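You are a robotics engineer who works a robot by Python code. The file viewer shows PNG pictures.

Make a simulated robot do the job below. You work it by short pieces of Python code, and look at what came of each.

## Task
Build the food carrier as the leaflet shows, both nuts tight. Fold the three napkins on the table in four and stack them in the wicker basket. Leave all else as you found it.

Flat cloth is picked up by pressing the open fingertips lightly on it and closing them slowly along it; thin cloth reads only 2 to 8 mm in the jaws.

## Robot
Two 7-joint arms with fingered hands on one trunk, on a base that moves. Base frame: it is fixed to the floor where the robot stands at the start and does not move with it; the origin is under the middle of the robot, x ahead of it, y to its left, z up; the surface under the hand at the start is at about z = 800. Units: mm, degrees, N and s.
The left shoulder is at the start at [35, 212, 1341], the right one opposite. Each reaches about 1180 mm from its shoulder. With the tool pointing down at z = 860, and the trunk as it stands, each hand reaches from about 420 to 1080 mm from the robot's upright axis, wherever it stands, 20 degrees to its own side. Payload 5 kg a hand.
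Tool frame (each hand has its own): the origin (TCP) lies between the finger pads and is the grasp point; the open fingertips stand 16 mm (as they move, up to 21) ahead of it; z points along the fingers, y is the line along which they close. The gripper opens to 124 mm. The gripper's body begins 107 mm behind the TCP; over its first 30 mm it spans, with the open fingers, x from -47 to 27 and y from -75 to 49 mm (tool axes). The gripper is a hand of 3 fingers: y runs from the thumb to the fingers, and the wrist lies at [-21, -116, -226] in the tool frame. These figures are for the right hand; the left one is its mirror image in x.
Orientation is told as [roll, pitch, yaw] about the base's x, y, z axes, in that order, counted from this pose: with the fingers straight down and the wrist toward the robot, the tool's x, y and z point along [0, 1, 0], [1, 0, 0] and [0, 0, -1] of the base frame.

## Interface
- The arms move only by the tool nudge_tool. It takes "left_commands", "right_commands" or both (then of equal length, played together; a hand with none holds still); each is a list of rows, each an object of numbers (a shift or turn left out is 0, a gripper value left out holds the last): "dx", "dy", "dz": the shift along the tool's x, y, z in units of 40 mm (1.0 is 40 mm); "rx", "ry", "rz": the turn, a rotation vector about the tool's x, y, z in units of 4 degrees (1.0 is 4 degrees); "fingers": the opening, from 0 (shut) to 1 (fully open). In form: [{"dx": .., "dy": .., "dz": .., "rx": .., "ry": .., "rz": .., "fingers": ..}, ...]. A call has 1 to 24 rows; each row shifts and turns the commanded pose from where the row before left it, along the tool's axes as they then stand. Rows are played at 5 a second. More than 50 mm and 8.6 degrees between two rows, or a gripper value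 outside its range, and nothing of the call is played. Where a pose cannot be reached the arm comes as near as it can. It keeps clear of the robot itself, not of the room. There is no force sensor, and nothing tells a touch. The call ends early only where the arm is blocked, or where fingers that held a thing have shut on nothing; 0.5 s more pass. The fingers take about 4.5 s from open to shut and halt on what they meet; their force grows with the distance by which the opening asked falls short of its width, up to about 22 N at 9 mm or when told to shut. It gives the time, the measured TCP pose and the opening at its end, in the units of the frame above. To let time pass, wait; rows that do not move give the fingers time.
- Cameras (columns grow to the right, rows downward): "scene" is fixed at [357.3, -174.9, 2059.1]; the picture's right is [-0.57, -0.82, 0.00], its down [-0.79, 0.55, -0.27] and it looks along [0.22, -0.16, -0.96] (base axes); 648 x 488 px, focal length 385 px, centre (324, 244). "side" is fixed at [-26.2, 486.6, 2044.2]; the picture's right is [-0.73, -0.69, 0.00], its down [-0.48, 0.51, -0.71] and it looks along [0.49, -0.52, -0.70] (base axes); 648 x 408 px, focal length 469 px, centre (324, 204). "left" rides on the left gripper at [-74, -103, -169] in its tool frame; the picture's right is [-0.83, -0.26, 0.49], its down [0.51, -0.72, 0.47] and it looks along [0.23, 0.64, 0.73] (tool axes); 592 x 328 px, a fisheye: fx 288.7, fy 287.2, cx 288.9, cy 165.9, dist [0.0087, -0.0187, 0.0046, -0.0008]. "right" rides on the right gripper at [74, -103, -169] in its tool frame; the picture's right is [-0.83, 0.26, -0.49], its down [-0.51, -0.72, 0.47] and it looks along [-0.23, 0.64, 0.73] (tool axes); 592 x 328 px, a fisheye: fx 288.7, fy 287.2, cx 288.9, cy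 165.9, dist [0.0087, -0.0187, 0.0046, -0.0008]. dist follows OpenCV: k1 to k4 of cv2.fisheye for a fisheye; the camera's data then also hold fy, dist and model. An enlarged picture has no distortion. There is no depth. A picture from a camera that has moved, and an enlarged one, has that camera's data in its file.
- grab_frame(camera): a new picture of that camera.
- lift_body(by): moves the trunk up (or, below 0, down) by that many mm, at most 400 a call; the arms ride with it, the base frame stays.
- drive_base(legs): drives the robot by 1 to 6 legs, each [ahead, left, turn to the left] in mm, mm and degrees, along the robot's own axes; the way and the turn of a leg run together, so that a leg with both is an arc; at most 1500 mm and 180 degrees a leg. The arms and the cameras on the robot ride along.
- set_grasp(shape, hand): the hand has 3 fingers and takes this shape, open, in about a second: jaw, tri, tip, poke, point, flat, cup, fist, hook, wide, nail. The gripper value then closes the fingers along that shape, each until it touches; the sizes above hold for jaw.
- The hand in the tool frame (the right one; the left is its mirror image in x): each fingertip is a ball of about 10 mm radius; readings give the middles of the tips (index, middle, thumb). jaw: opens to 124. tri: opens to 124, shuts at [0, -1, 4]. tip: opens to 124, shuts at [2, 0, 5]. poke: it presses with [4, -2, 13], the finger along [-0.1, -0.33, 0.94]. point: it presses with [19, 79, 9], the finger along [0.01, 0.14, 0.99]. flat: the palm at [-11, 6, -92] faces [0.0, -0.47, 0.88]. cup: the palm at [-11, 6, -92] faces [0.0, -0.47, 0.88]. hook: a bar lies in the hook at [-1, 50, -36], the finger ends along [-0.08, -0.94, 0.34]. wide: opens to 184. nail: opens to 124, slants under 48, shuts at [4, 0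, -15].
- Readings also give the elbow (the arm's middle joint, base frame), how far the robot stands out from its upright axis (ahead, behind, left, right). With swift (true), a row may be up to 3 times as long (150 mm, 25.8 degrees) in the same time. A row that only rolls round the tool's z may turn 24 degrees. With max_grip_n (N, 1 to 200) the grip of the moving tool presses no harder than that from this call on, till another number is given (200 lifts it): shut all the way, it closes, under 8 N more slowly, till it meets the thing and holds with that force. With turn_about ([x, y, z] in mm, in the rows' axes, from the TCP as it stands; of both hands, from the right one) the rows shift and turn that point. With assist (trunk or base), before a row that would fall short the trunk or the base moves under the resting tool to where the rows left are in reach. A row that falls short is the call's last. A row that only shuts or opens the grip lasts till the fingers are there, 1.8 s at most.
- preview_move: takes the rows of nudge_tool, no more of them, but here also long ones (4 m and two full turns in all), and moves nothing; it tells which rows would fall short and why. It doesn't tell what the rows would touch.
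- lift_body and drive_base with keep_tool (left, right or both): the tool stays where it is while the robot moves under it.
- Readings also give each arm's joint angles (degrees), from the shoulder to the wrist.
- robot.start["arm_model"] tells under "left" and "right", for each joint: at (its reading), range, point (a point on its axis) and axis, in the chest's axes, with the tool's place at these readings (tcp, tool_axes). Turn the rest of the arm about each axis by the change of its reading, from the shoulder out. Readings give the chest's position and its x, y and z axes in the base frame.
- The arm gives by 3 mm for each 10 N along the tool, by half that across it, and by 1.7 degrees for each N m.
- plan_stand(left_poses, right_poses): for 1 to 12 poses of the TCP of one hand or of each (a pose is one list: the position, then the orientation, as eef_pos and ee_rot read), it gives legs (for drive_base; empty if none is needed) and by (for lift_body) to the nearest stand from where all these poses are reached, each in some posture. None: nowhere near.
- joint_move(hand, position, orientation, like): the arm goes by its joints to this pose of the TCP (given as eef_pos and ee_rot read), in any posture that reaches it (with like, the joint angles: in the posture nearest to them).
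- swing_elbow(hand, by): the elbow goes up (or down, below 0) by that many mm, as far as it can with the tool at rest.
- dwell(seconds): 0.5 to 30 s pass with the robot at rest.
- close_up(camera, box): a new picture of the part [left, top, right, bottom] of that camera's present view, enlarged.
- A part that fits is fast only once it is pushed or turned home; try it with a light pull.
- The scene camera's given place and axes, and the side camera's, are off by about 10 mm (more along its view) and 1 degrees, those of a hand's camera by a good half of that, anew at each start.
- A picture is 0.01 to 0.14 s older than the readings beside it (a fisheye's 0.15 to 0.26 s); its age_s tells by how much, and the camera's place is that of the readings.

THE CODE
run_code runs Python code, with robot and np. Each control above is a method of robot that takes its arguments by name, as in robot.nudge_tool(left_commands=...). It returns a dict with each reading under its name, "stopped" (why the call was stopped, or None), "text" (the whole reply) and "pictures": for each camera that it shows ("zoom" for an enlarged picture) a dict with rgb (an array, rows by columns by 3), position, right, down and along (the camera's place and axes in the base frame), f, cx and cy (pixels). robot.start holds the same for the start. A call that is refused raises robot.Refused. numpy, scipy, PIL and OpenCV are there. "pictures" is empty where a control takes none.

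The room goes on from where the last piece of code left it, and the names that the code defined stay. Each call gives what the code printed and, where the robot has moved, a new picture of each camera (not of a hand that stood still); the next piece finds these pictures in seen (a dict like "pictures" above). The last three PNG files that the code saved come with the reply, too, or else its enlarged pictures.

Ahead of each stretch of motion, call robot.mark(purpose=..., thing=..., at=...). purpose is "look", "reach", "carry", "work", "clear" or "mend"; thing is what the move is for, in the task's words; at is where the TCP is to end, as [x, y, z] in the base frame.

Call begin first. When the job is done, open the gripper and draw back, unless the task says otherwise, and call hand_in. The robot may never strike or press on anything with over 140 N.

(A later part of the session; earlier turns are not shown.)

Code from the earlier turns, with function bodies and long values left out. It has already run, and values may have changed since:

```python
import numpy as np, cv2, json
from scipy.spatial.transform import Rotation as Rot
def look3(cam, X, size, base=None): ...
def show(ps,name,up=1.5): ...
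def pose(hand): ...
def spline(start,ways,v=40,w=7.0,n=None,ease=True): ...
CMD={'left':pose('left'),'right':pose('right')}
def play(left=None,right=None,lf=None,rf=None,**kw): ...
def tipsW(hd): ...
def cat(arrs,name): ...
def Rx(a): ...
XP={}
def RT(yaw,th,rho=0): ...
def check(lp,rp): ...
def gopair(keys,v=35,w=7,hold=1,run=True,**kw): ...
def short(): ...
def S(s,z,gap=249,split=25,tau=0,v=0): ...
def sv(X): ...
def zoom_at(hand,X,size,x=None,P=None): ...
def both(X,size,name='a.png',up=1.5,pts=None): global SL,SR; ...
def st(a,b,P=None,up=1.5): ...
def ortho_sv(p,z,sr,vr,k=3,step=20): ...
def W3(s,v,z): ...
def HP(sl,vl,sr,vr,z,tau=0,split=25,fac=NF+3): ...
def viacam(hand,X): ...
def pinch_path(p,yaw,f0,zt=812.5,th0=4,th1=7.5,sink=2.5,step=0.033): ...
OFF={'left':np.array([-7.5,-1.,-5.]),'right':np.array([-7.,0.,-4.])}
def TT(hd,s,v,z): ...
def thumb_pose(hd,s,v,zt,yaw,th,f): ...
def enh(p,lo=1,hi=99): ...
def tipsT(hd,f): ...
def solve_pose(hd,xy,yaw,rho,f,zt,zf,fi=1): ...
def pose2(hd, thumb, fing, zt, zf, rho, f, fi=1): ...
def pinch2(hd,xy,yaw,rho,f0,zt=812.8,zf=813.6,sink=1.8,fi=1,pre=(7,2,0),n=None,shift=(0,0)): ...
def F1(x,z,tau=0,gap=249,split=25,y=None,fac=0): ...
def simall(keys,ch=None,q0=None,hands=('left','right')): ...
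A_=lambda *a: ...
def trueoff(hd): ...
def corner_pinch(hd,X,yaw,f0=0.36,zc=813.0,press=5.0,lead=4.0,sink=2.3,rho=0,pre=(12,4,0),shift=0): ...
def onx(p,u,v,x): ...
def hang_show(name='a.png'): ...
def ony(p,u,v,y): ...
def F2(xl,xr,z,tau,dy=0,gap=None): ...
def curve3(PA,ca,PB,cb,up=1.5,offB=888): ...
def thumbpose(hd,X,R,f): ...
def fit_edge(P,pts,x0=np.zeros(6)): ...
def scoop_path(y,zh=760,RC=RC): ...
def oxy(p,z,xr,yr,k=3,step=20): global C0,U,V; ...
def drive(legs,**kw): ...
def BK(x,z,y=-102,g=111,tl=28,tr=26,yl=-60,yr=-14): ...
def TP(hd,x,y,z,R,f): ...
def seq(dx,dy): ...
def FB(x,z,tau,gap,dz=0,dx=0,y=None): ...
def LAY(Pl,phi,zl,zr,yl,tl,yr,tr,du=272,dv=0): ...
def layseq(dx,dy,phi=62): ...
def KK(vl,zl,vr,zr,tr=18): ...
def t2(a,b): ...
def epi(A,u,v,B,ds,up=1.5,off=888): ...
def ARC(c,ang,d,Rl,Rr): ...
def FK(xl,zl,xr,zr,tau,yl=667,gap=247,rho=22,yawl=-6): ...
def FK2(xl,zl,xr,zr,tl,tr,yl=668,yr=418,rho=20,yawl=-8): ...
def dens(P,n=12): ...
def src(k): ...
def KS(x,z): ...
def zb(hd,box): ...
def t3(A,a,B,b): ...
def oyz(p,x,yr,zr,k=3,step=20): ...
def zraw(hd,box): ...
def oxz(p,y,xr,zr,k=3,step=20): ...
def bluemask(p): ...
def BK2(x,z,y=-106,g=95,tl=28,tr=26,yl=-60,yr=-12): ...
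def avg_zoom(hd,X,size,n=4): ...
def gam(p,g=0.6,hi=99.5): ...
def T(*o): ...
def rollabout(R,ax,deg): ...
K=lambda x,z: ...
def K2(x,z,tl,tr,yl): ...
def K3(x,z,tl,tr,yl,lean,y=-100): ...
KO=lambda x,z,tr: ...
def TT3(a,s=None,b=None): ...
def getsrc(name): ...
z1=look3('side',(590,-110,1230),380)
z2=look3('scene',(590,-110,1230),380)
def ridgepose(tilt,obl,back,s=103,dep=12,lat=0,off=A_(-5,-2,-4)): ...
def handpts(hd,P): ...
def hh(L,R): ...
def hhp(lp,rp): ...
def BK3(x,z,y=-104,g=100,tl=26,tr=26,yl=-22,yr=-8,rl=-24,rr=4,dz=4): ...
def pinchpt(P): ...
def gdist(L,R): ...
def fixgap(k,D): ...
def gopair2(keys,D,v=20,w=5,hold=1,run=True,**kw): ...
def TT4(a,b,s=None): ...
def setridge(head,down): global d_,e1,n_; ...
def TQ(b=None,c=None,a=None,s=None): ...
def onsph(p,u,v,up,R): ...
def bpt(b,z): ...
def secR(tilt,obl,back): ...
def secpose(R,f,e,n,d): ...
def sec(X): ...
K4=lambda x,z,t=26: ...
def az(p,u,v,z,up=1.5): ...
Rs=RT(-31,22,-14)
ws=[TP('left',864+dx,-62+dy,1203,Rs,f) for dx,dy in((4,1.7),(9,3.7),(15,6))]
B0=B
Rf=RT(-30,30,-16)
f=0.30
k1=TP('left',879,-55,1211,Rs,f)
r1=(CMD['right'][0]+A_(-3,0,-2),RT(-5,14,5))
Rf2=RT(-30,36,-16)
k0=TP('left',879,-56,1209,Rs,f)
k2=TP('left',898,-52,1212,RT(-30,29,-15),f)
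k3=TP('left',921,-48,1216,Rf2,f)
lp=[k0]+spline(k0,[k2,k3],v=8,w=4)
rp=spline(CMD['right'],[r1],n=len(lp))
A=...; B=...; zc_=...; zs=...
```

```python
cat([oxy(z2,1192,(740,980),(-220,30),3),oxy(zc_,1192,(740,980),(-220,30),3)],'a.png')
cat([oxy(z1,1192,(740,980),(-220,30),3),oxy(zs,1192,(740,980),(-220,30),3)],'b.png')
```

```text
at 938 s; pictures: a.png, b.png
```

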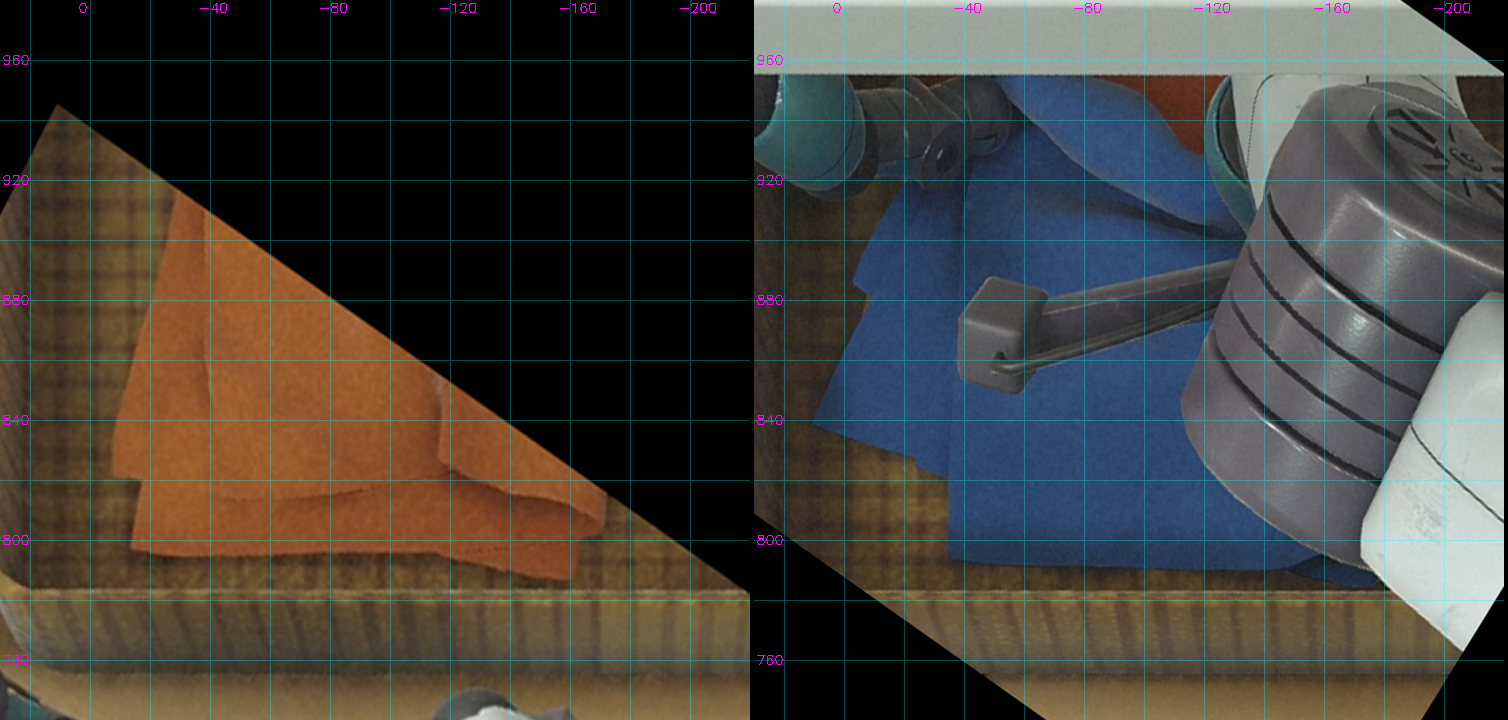

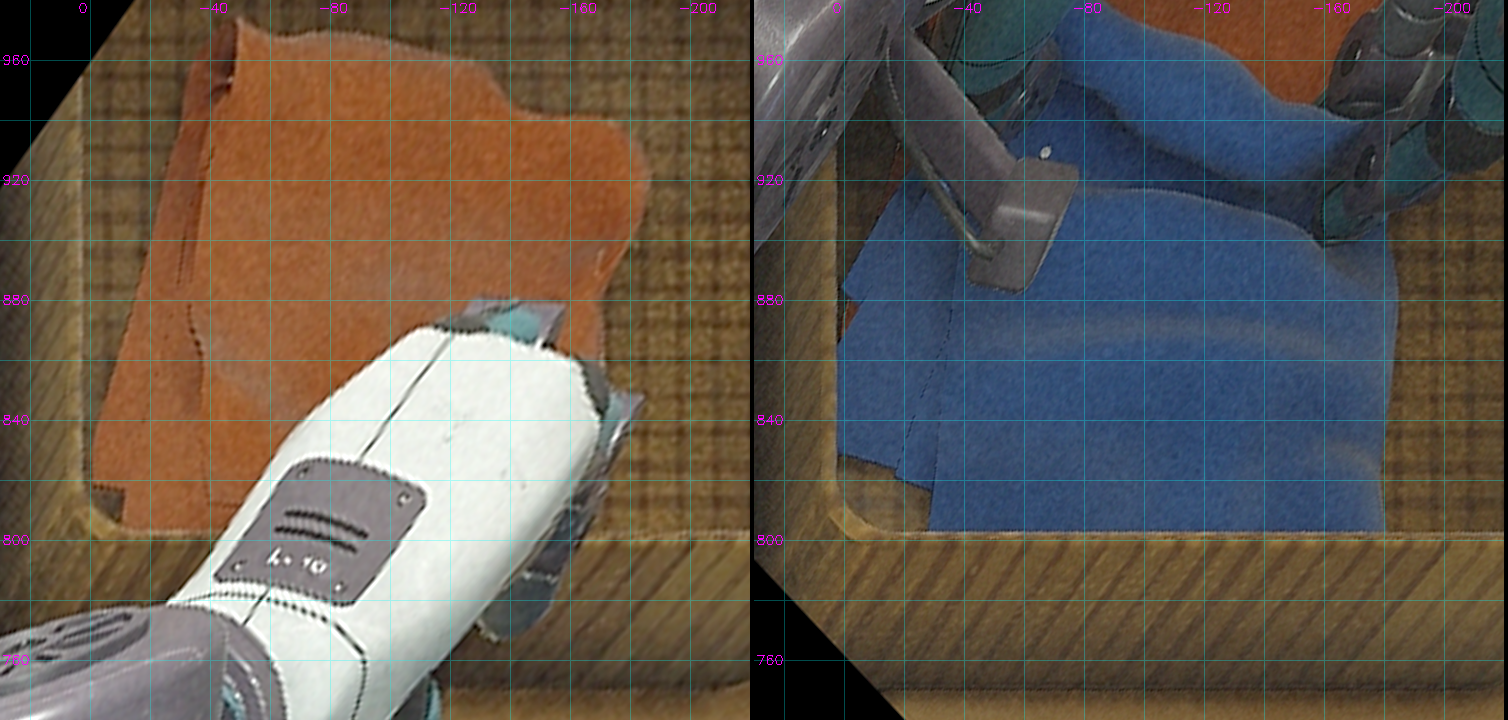

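```python
print('orange spine corner',az(B,1526-888,137,1215).round(),az(B,1526-888,137,1225).round())
Rp=rollabout(RT(-78,13),[0,1,0],10); fp=0.42
def env(P,f):
    hf=(f*124+20.5)/2
    pts=[((0,-hf-.7,4.3),10),((0,-hf*0.5-22,-16),13),((0,-49,-40),18),((0,-46,-70),23),((0,-44,-107),25),((-8,hf,5),10),((16,hf,5),10),((16,hf+12,-15),12),((-8,hf+12,-15),12)]
    X=np.array([P[0]+OFF['left']+P[1]@A_(*p) for p,r in pts]); r=np.array([r for p,r in pts])
    out=[]
    for x,rr in zip(X,r):
        dz=max(0,x[2]-1229); out.append(min(np.hypot(x[0]-757,dz),np.hypot(21-x[1],dz))-rr)
    return np.round(out), X.round()
a0=TP('left',788,-50,1198,Rp,fp); a1=TP('left',812,-30,1198,Rp,fp); au=TP('left',792,-48,1245,Rp,fp)
print(env(a0,fp)[0],env(a1,fp)[0]); print(env(a0,fp)[1])
r2=(A_(908,-156,1225),RT(6,10,8))
m1=TP('left',908,-44,1250,RT(-36,30,-16),0.3); m2=TP('left',840,-30,1262,RT(-62,20,-10),0.36)
lp=spline(CMD['left'],[m1,m2,au],v=18,w=6); rp=spline(CMD['right'],[r2],n=5)
print(len(lp),hhp(lp,rp),hh(a0,r2),hh(a1,r2))
simall([('m1',(m1,r2)),('m2',(m2,None)),('au',(au,None)),('a0',(a0,None)),('a1',(a1,None))])
```

```text
orange spine corner [1002.  -35. 1215.] [ 987.  -38. 1225.]
[21. 20. 17. 32. 60. 31. 54. 57. 34.] [41. 31. 13. 24. 53. 55. 78. 81. 58.]
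[[ 788.  -50. 1198.]
 [ 790.  -43. 1217.]
 [ 791.  -29. 1239.]
 [ 795.  -25. 1268.]
 [ 800.  -19. 1304.]
 [ 798. -122. 1212.]
 [ 821. -117. 1208.]
 [ 826. -124. 1230.]
 [ 803. -129. 1234.]]
12 (16, 'fing', 'body') (15, 'fing', 'thumb') (29, 'fing', 'body')
l m1      err   0 clr    7 wallB   @1/2 mg  49 j2 q [101, 26, -74, 66, 99, -34, -5] E [459, 377, 1317]
l m2      err   0 clr   12 wallB   @0/5 mg  47 j2 q [102, 24, -69, 61, 113, -59, -29] E [466, 359, 1331]
l au      err   0 clr   61 wallB   @0/4 mg  42 j2 q [104, 20, -71, 59, 115, -72, -36] E [477, 324, 1342]
l a0      err   0 clr   51 basket  @1/2 mg  43 j2 q [101, 21, -72, 62, 114, -69, -37] E [474, 332, 1316]
l a1      err   0 clr   51 basket  @0/1 mg  42 j2 q [101, 19, -71, 55, 115, -71, -41] E [477, 321, 1320]
r m1      err   0 clr   11 leaf2   @2/3 mg  38 j3 q [121, 35, -106, 78, 78, -44, 47] E [399, -477, 1442]
at 938 s; pictures: none, as the robot has not moved
```

```python
Rp=rollabout(RT(-76,16),[0,1,0],7); fp=0.33
a0=TP('left',788,-50,1198,Rp,fp); a1=TP('left',812,-30,1198,Rp,fp); au=TP('left',790,-49,1222,Rp,fp)
print(env(a0,fp)[0],env(a1,fp)[0]); print(env(a0,fp)[1][5:7])
m1=TP('left',902,-44,1246,RT(-34,33,-16),0.3); m2=TP('left',826,-36,1258,RT(-60,23,-10),0.33)
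lp=spline(CMD['left'],[m1,m2,au],v=18,w=6); rp=[CMD['right']]
print(len(lp),hhp(lp,rp),hh(a0,rp[0]),hh(a1,rp[0]))
ok=check(lp+[a0,a1],None)
if ok and hhp(lp,rp)[0]>8 and hh(a0,rp[0])[0]>8:
    robot.mark(purpose='work',thing='blue napkin: push its top corner in',at=list(a1[0].round()))
    r=play(left=lp+[au],lf=fp); short(); print(r['stopped'])
    OFF['left']=trueoff('left'); print(OFF['left'],tipsW('left')+OFF['left'])
    A=zb('left',[150,60,480,328]); B=zb('right',[20,120,320,328]); show([gam(A,0.7),gam(B,0.7)],'a.png',1.5)
    cat([oxy(A,1190,(740,980),(-220,30),3),oxy(B,1190,(740,980),(-220,30),3)],'b.png')
```

```text
[21. 17. 12. 25. 54. 30. 53. 55. 32.] [41. 27.  6. 18. 49. 54. 77. 79. 56.]
[[ 797. -110. 1214.]
 [ 820. -104. 1211.]]
12 (13, 'body', 'cam') (10, 'fing', 'thumb') (30, 'fing', 'body')
L err   0 clr   11 wallB   @0/14 mg  46 j2 q [99, 23, -70, 62, 113, -66, -39] E [467, 352, 1308]
l [808.2, -74.4, 1236.8] [-7.1, -14.3, -74.3] w 39.1 E [ 466.  357. 1316.] tips [[-8.3, 30.0, 4.2], [15.5, 30.1, 4.5], [-0.1, -30.8, 4.6]] | cmd [ 808.8  -75.6 1235.8]
r [909.0, -154.9, 1226.4] [4.7, -14.2, -5.1] w 0.0 E [ 403. -465. 1455.] tips [[7.0, -2.3, 2.5], [-16.4, 5.5, 4.7], [-5.2, -16.9, 4.4]] | cmd [ 909.  -155.5 1226. ]
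t 941.4
None
[-9.51  3.35 -2.09] [[ 798.33 -102.15 1239.08]
 [ 821.28  -96.64 1235.97]
 [ 790.27  -43.58 1222.7 ]]
at 941 s; pictures: scene, left, side, a.png, b.png
```

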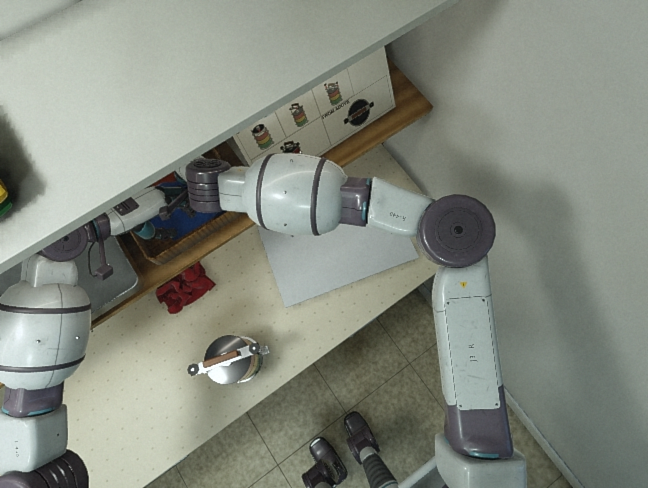

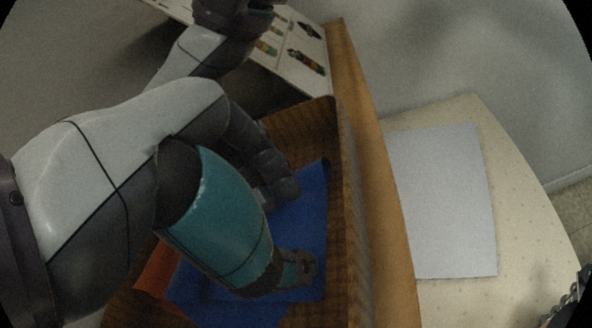

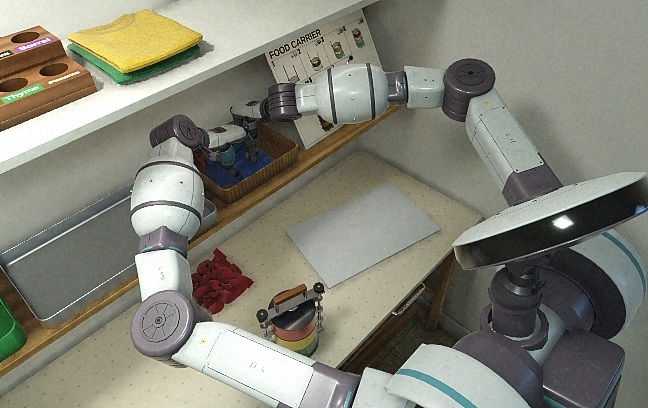

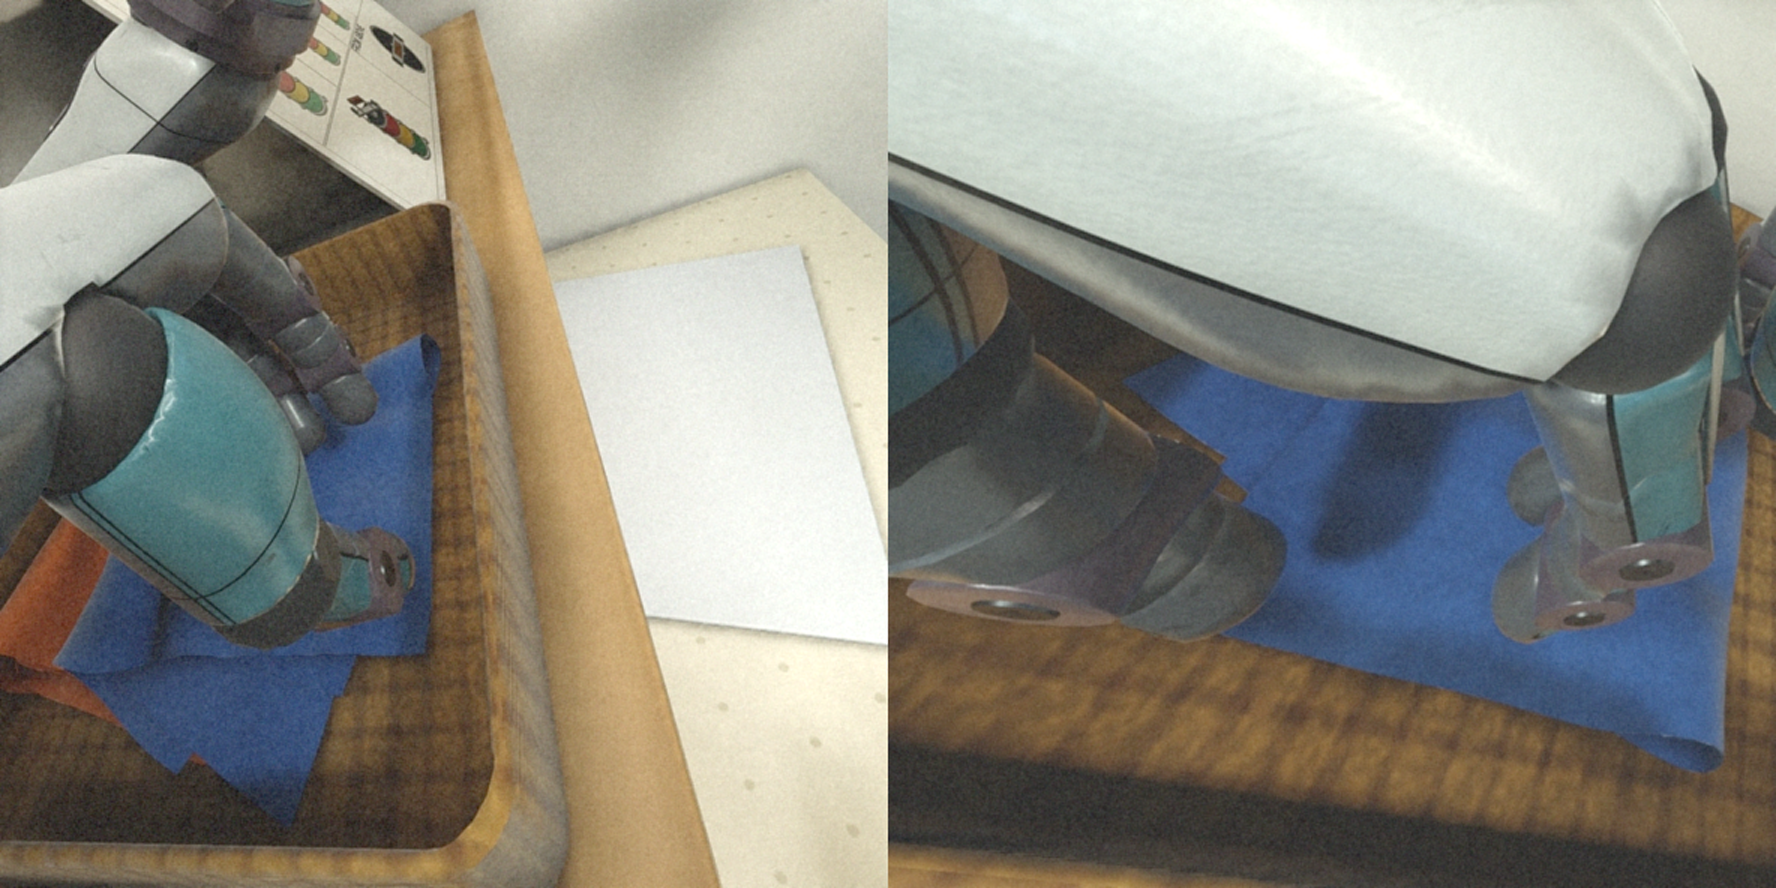

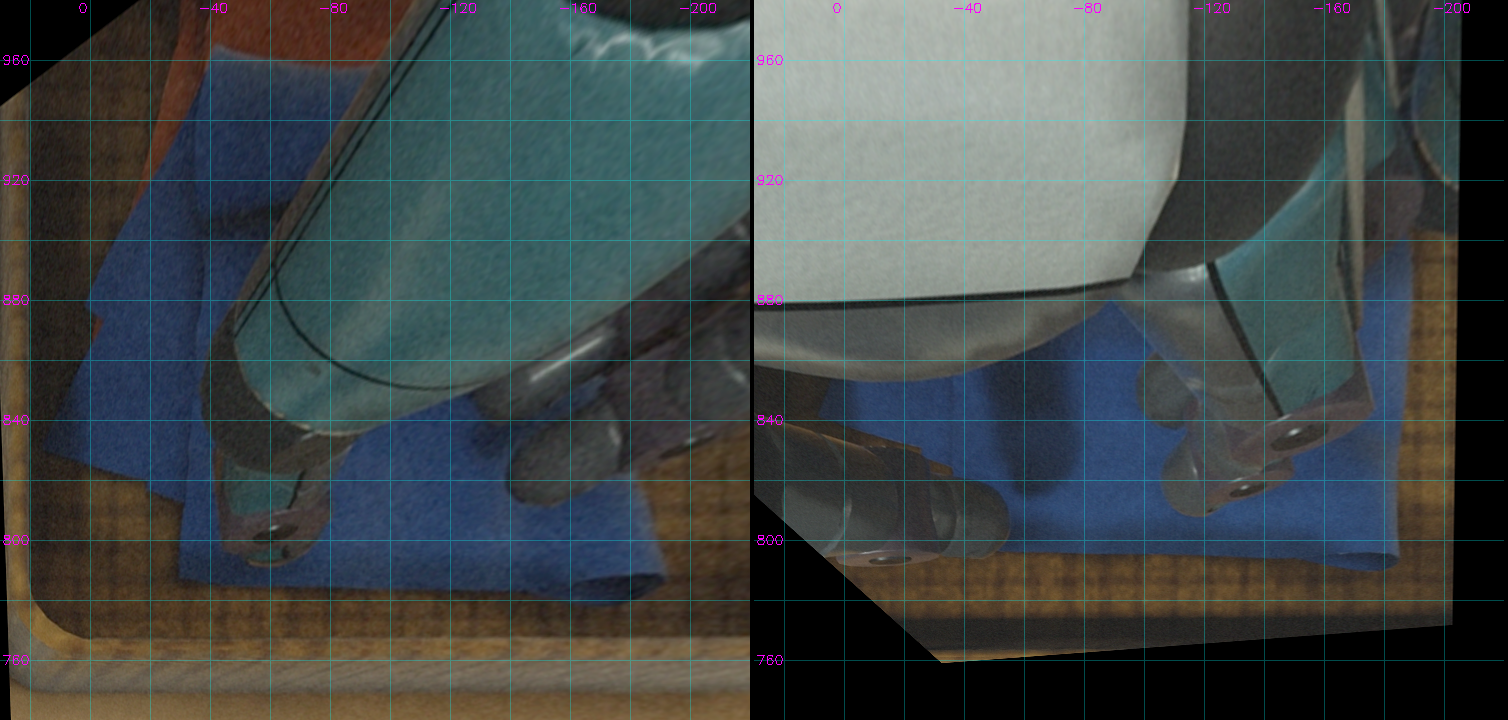

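```python
w=TP('left',792,-43,1199,Rp,fp); r=play(left=spline(CMD['left'],[w],v=10)+[w]); 
for z in(1197,1195,1193):
    g_=pose('left')[0]-CMD['left'][0]; print(g_.round(1))
    if g_[2]>1.8: break
    w=TP('left',792,-43,z,Rp,fp); r=play(left=[w,w])
zt=(CMD['left'][0]+OFF['left']+Rp@tipsT('left',fp)[2])[2]; print(zt,(pose('left')[0]-CMD['left'][0]).round(1))
ws=[TP('left',792+dx,-43+dy,zt,Rp,fp) for dx,dy in((3,2.5),(7,6),(11.5,9.5),(15,12))]
r=play(left=ws+[ws[-1]]); print((pose('left')[0]-CMD['left'][0]).round(1))
A0=A; A=zb('left',[150,130,400,328]); B=zb('right',[20,120,320,328]); show([gam(A,0.7),gam(B,0.7)],'a.png',1.5)
cat([oxy(A0,1190,(740,980),(-220,30),3),oxy(A,1190,(740,980),(-220,30),3)],'b.png')
```

```text
[-1.3  0.6  1.2]
[-1.4  0.9  2.8]
1197.0 [-1.4  0.9  2.8]
[-1.6  0.5  2.4]
at 944 s; pictures: scene, left, side, a.png, b.png
```

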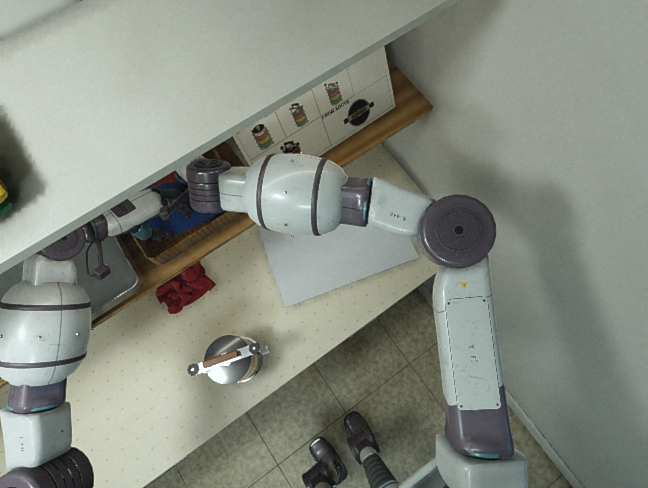

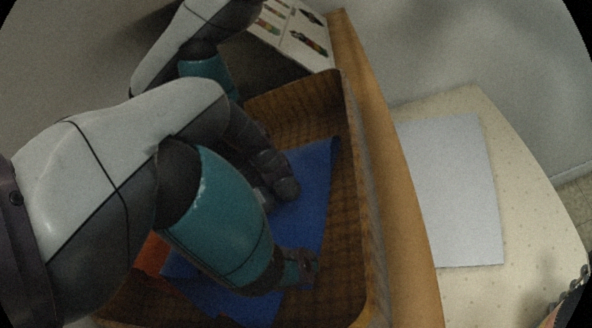

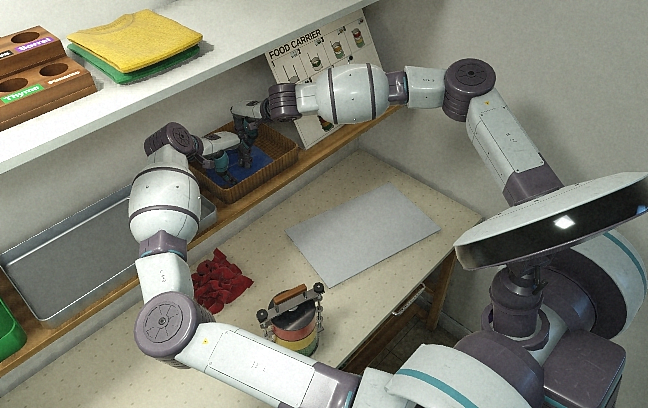

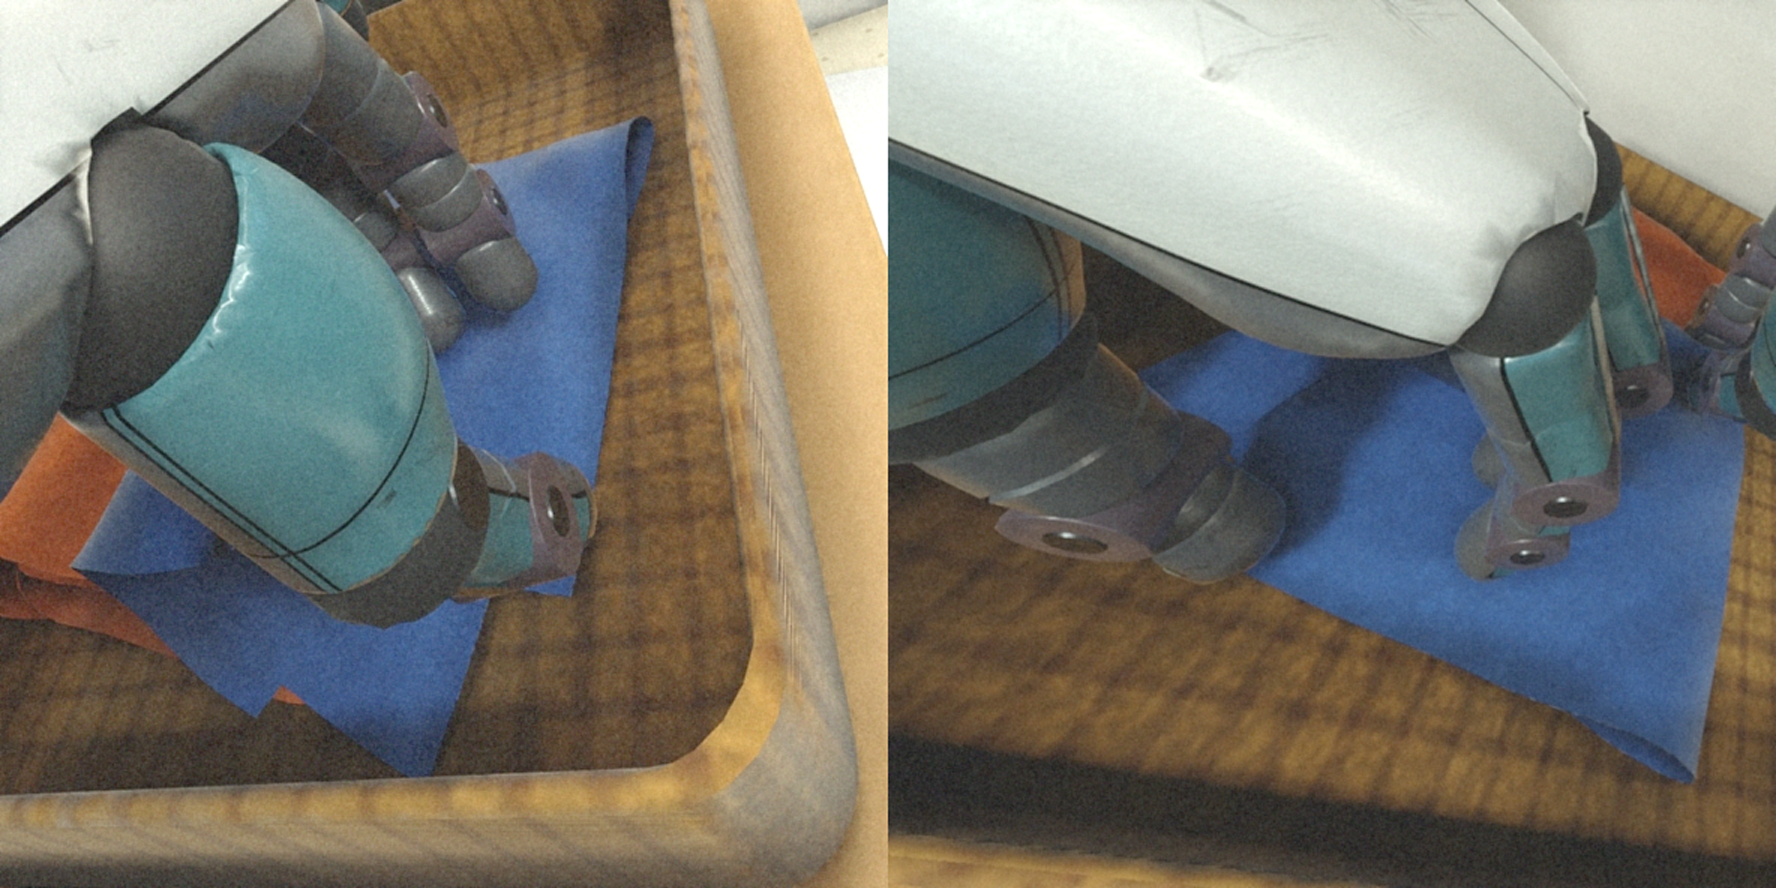

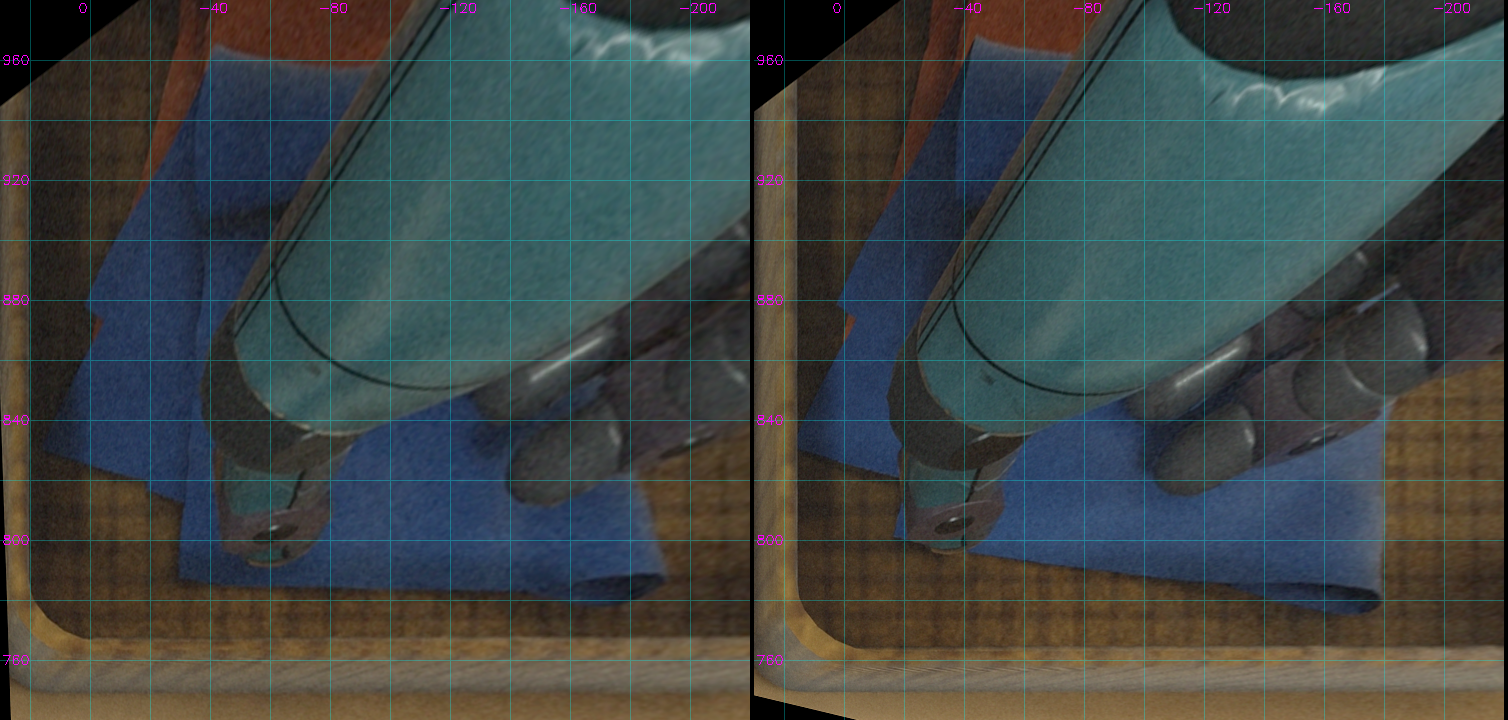

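```python
Rp2=rollabout(RT(-70,14),[0,1,0],5)
e_=TP('left',822,-25,1197.5,Rp2,fp); print(env(CMD['left'],fp)[0],env(e_,fp)[0],env(e_,fp)[1][5:7],hh(e_,CMD['right']))
from scipy.spatial.transform import Slerp
sl=Slerp([0,1],Rot.from_matrix([Rp,Rp2]))
ws=[TP('left',807+15*t,-31+6*t,1197+0.5*t,sl(t).as_matrix(),fp) for t in(0.2,0.45,0.75,1)]
if min(env(e_,fp)[0])>2:
    r=play(left=ws+[ws[-1]]); print((pose('left')[0]-CMD['left'][0]).round(1))
    A0=A; A=zb('left',[150,130,400,328]); B=zb('right',[20,120,320,328]); show([gam(A,0.7),gam(B,0.7)],'a.png',1.5)
    cat([oxy(A0,1190,(740,980),(-220,30),3),oxy(A,1190,(740,980),(-220,30),3)],'b.png')
```

```text
[40. 28.  7. 17. 48. 49. 72. 74. 51.] [36. 23.  3. 18. 50. 69. 87. 92. 72.] [[ 836.  -85. 1211.]
 [ 859.  -76. 1209.]] (25, 'fing', 'body')
[-1.2  0.6  2.6]
at 946 s; pictures: scene, left, side, a.png, b.png
```

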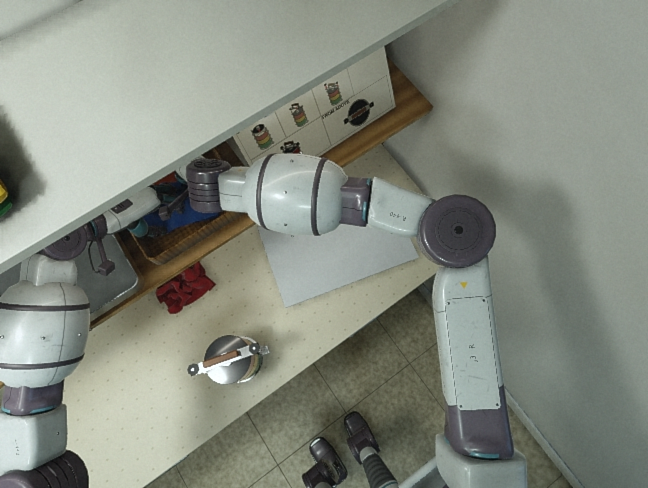

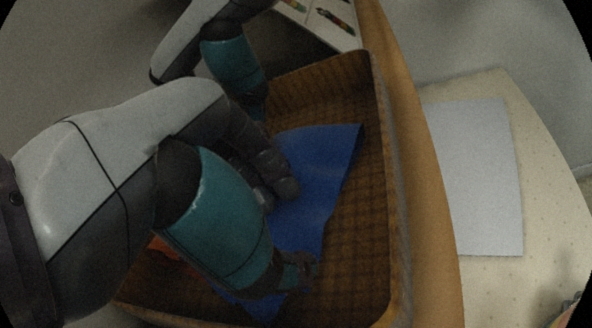

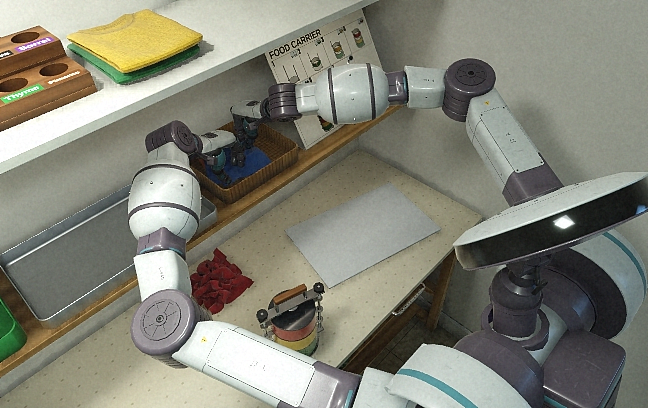

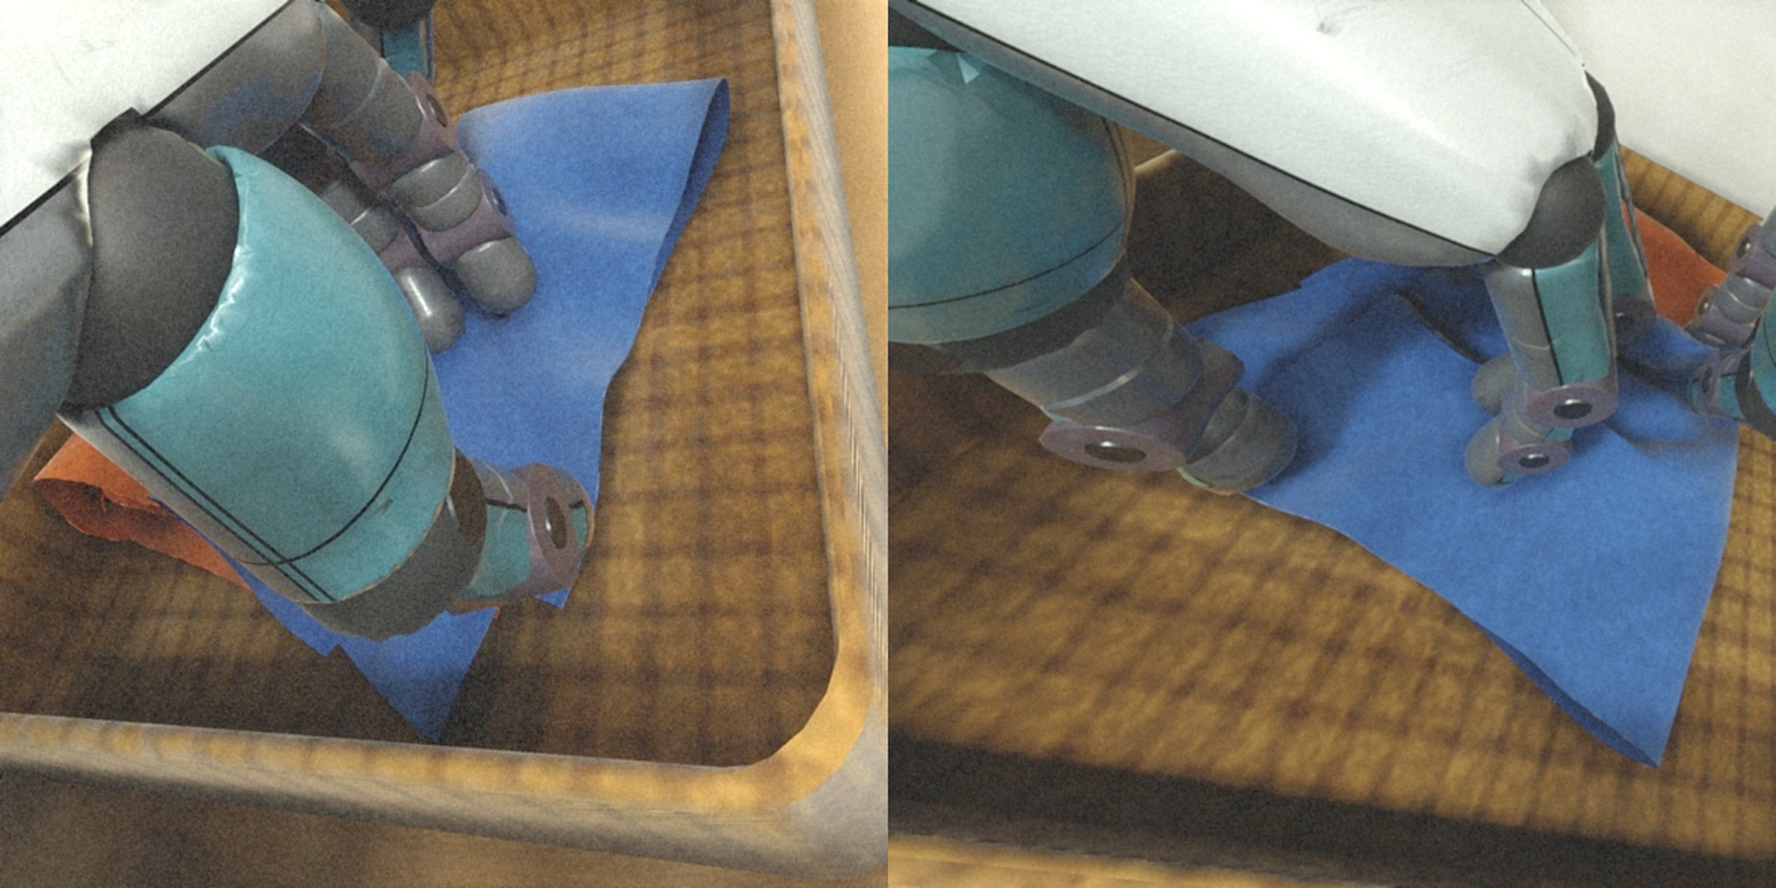

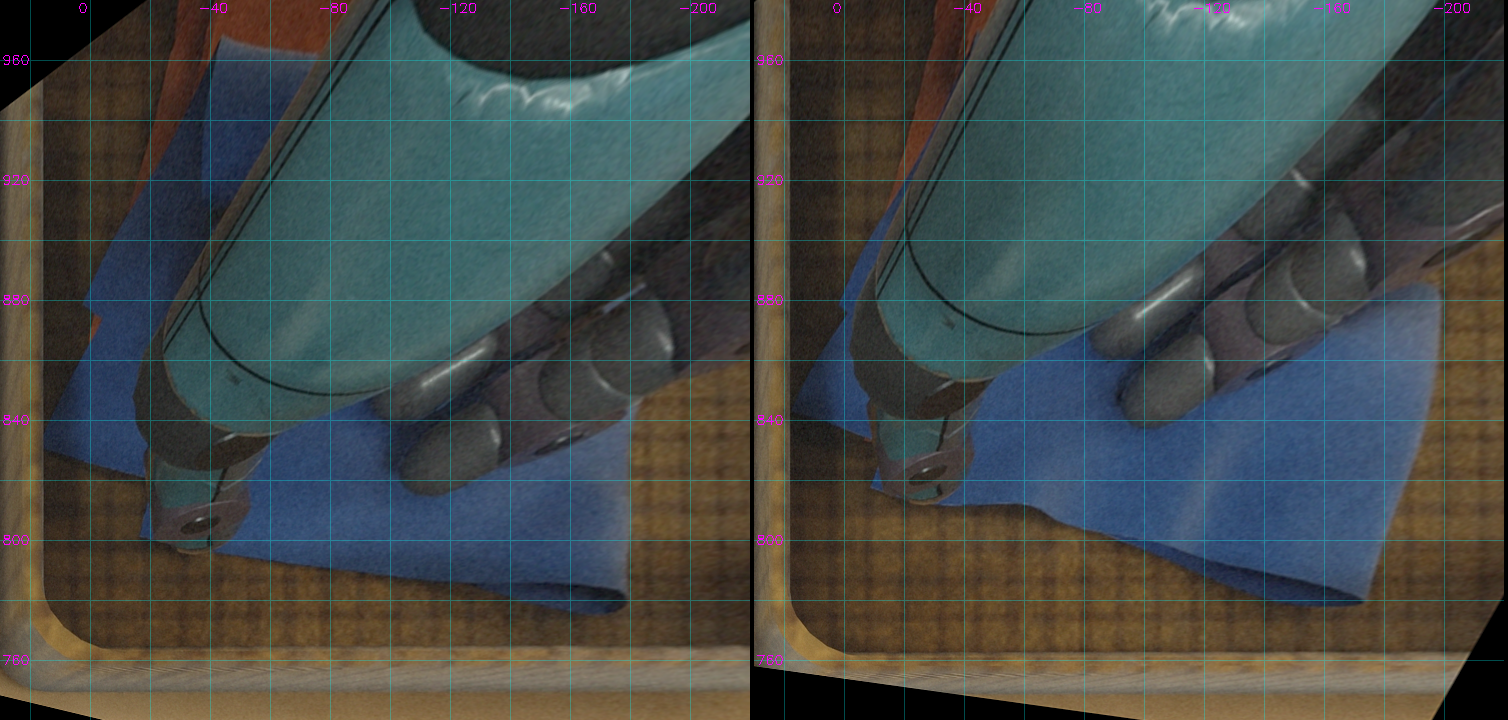

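```python
p,R=CMD['right']
ra=[(p+A_(2,0,0),R),(p+A_(6,0,0),R),(p+A_(12,0,1),R)]
rb=spline(ra[-1],[(p+A_(27,0,9),RT(-7,21,5)),(p+A_(30,0,32),RT(-8,25,5)),(A_(900,-165,1300),RT(-6,27,4)),(A_(820,-190,1330),RT(2,27,4))],v=16,w=5)
rp=ra+rb
Rd=RT(-22,21,-3); fd=0.3
l0=CMD['left']; l1=(l0[0]+A_(0,-2,26),l0[1])
lp=spline(l0,[l1],v=10)+[l1]*9
lp+=spline(l1,[TP('left',850,-24,1240,RT(-45,18,-4),fd),TP('left',882,-15,1222,Rd,fd)],v=16,w=6)
print(len(lp),len(rp),hhp(lp,rp),env(TP('left',882,-15,1203,Rd,fd),fd)[0])
robot.mark(purpose='clear',thing='blue napkin',at=[820,-190,1330])
if check(lp,rp) and hhp(lp,rp)[0]>8:
    r=play(left=lp+[lp[-1]],right=rp+[rp[-1]],rf=[0.24],lf=fd); short(); print(r['stopped'])
    OFF['left']=trueoff('left'); print(OFF['left'],tipsW('left')+OFF['left'])
    A=zb('left',[170,150,480,328]); B=zoom_at('right',[880,-100,1200],260,XP['right']); show([gam(A,0.7),gam(B,0.7)],'a.png',1.5)
    zs=look3('side',[880,-100,1210],260); zc_=look3('scene',[870,-90,1210],260); show([gam(zc_,0.7),gam(zs,0.7)],'b.png',1.4)
```

```text
23 17 (20, 'fing', 'body') [26. 17.  5. 18. 48. 54. 32. 33. 55.]
L err   0 clr   40 wallB   @22/23 mg  46 j2 q [108, 29, -87, 79, 59, -45, 43] E [451, 395, 1368]
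R err   0 clr   29 wallB   @3/17 mg  37 j3 q [131, 48, -108, 103, 49, -50, 74] E [315, -558, 1484]
l [915.3, -27.0, 1239.5] [-3.2, -21.4, -22.0] w 36.4 E [ 451.  397. 1365.] tips [[-7.6, 27.7, 4.6], [16.0, 28.5, 4.7], [0.2, -29.0, 3.8]] | cmd [ 915.7  -27.9 1238.7]
r [819.4, -189.3, 1330.0] [3.8, -27.2, 1.9] w 30.3 E [ 316. -559. 1480.] tips [[7.7, 24.0, 5.2], [-15.7, 25.2, 5.3], [-0.7, -26.5, 3.5]] | cmd [ 820. -190. 1330.]
t 951.0
None
[-10.06  -1.96  -2.62] [[ 927.62  -46.47 1243.1 ]
 [ 937.62  -25.1  1242.08]
 [ 881.49  -19.38 1222.75]]
at 951 s; pictures: scene, right, left, side, a.png, b.png
```

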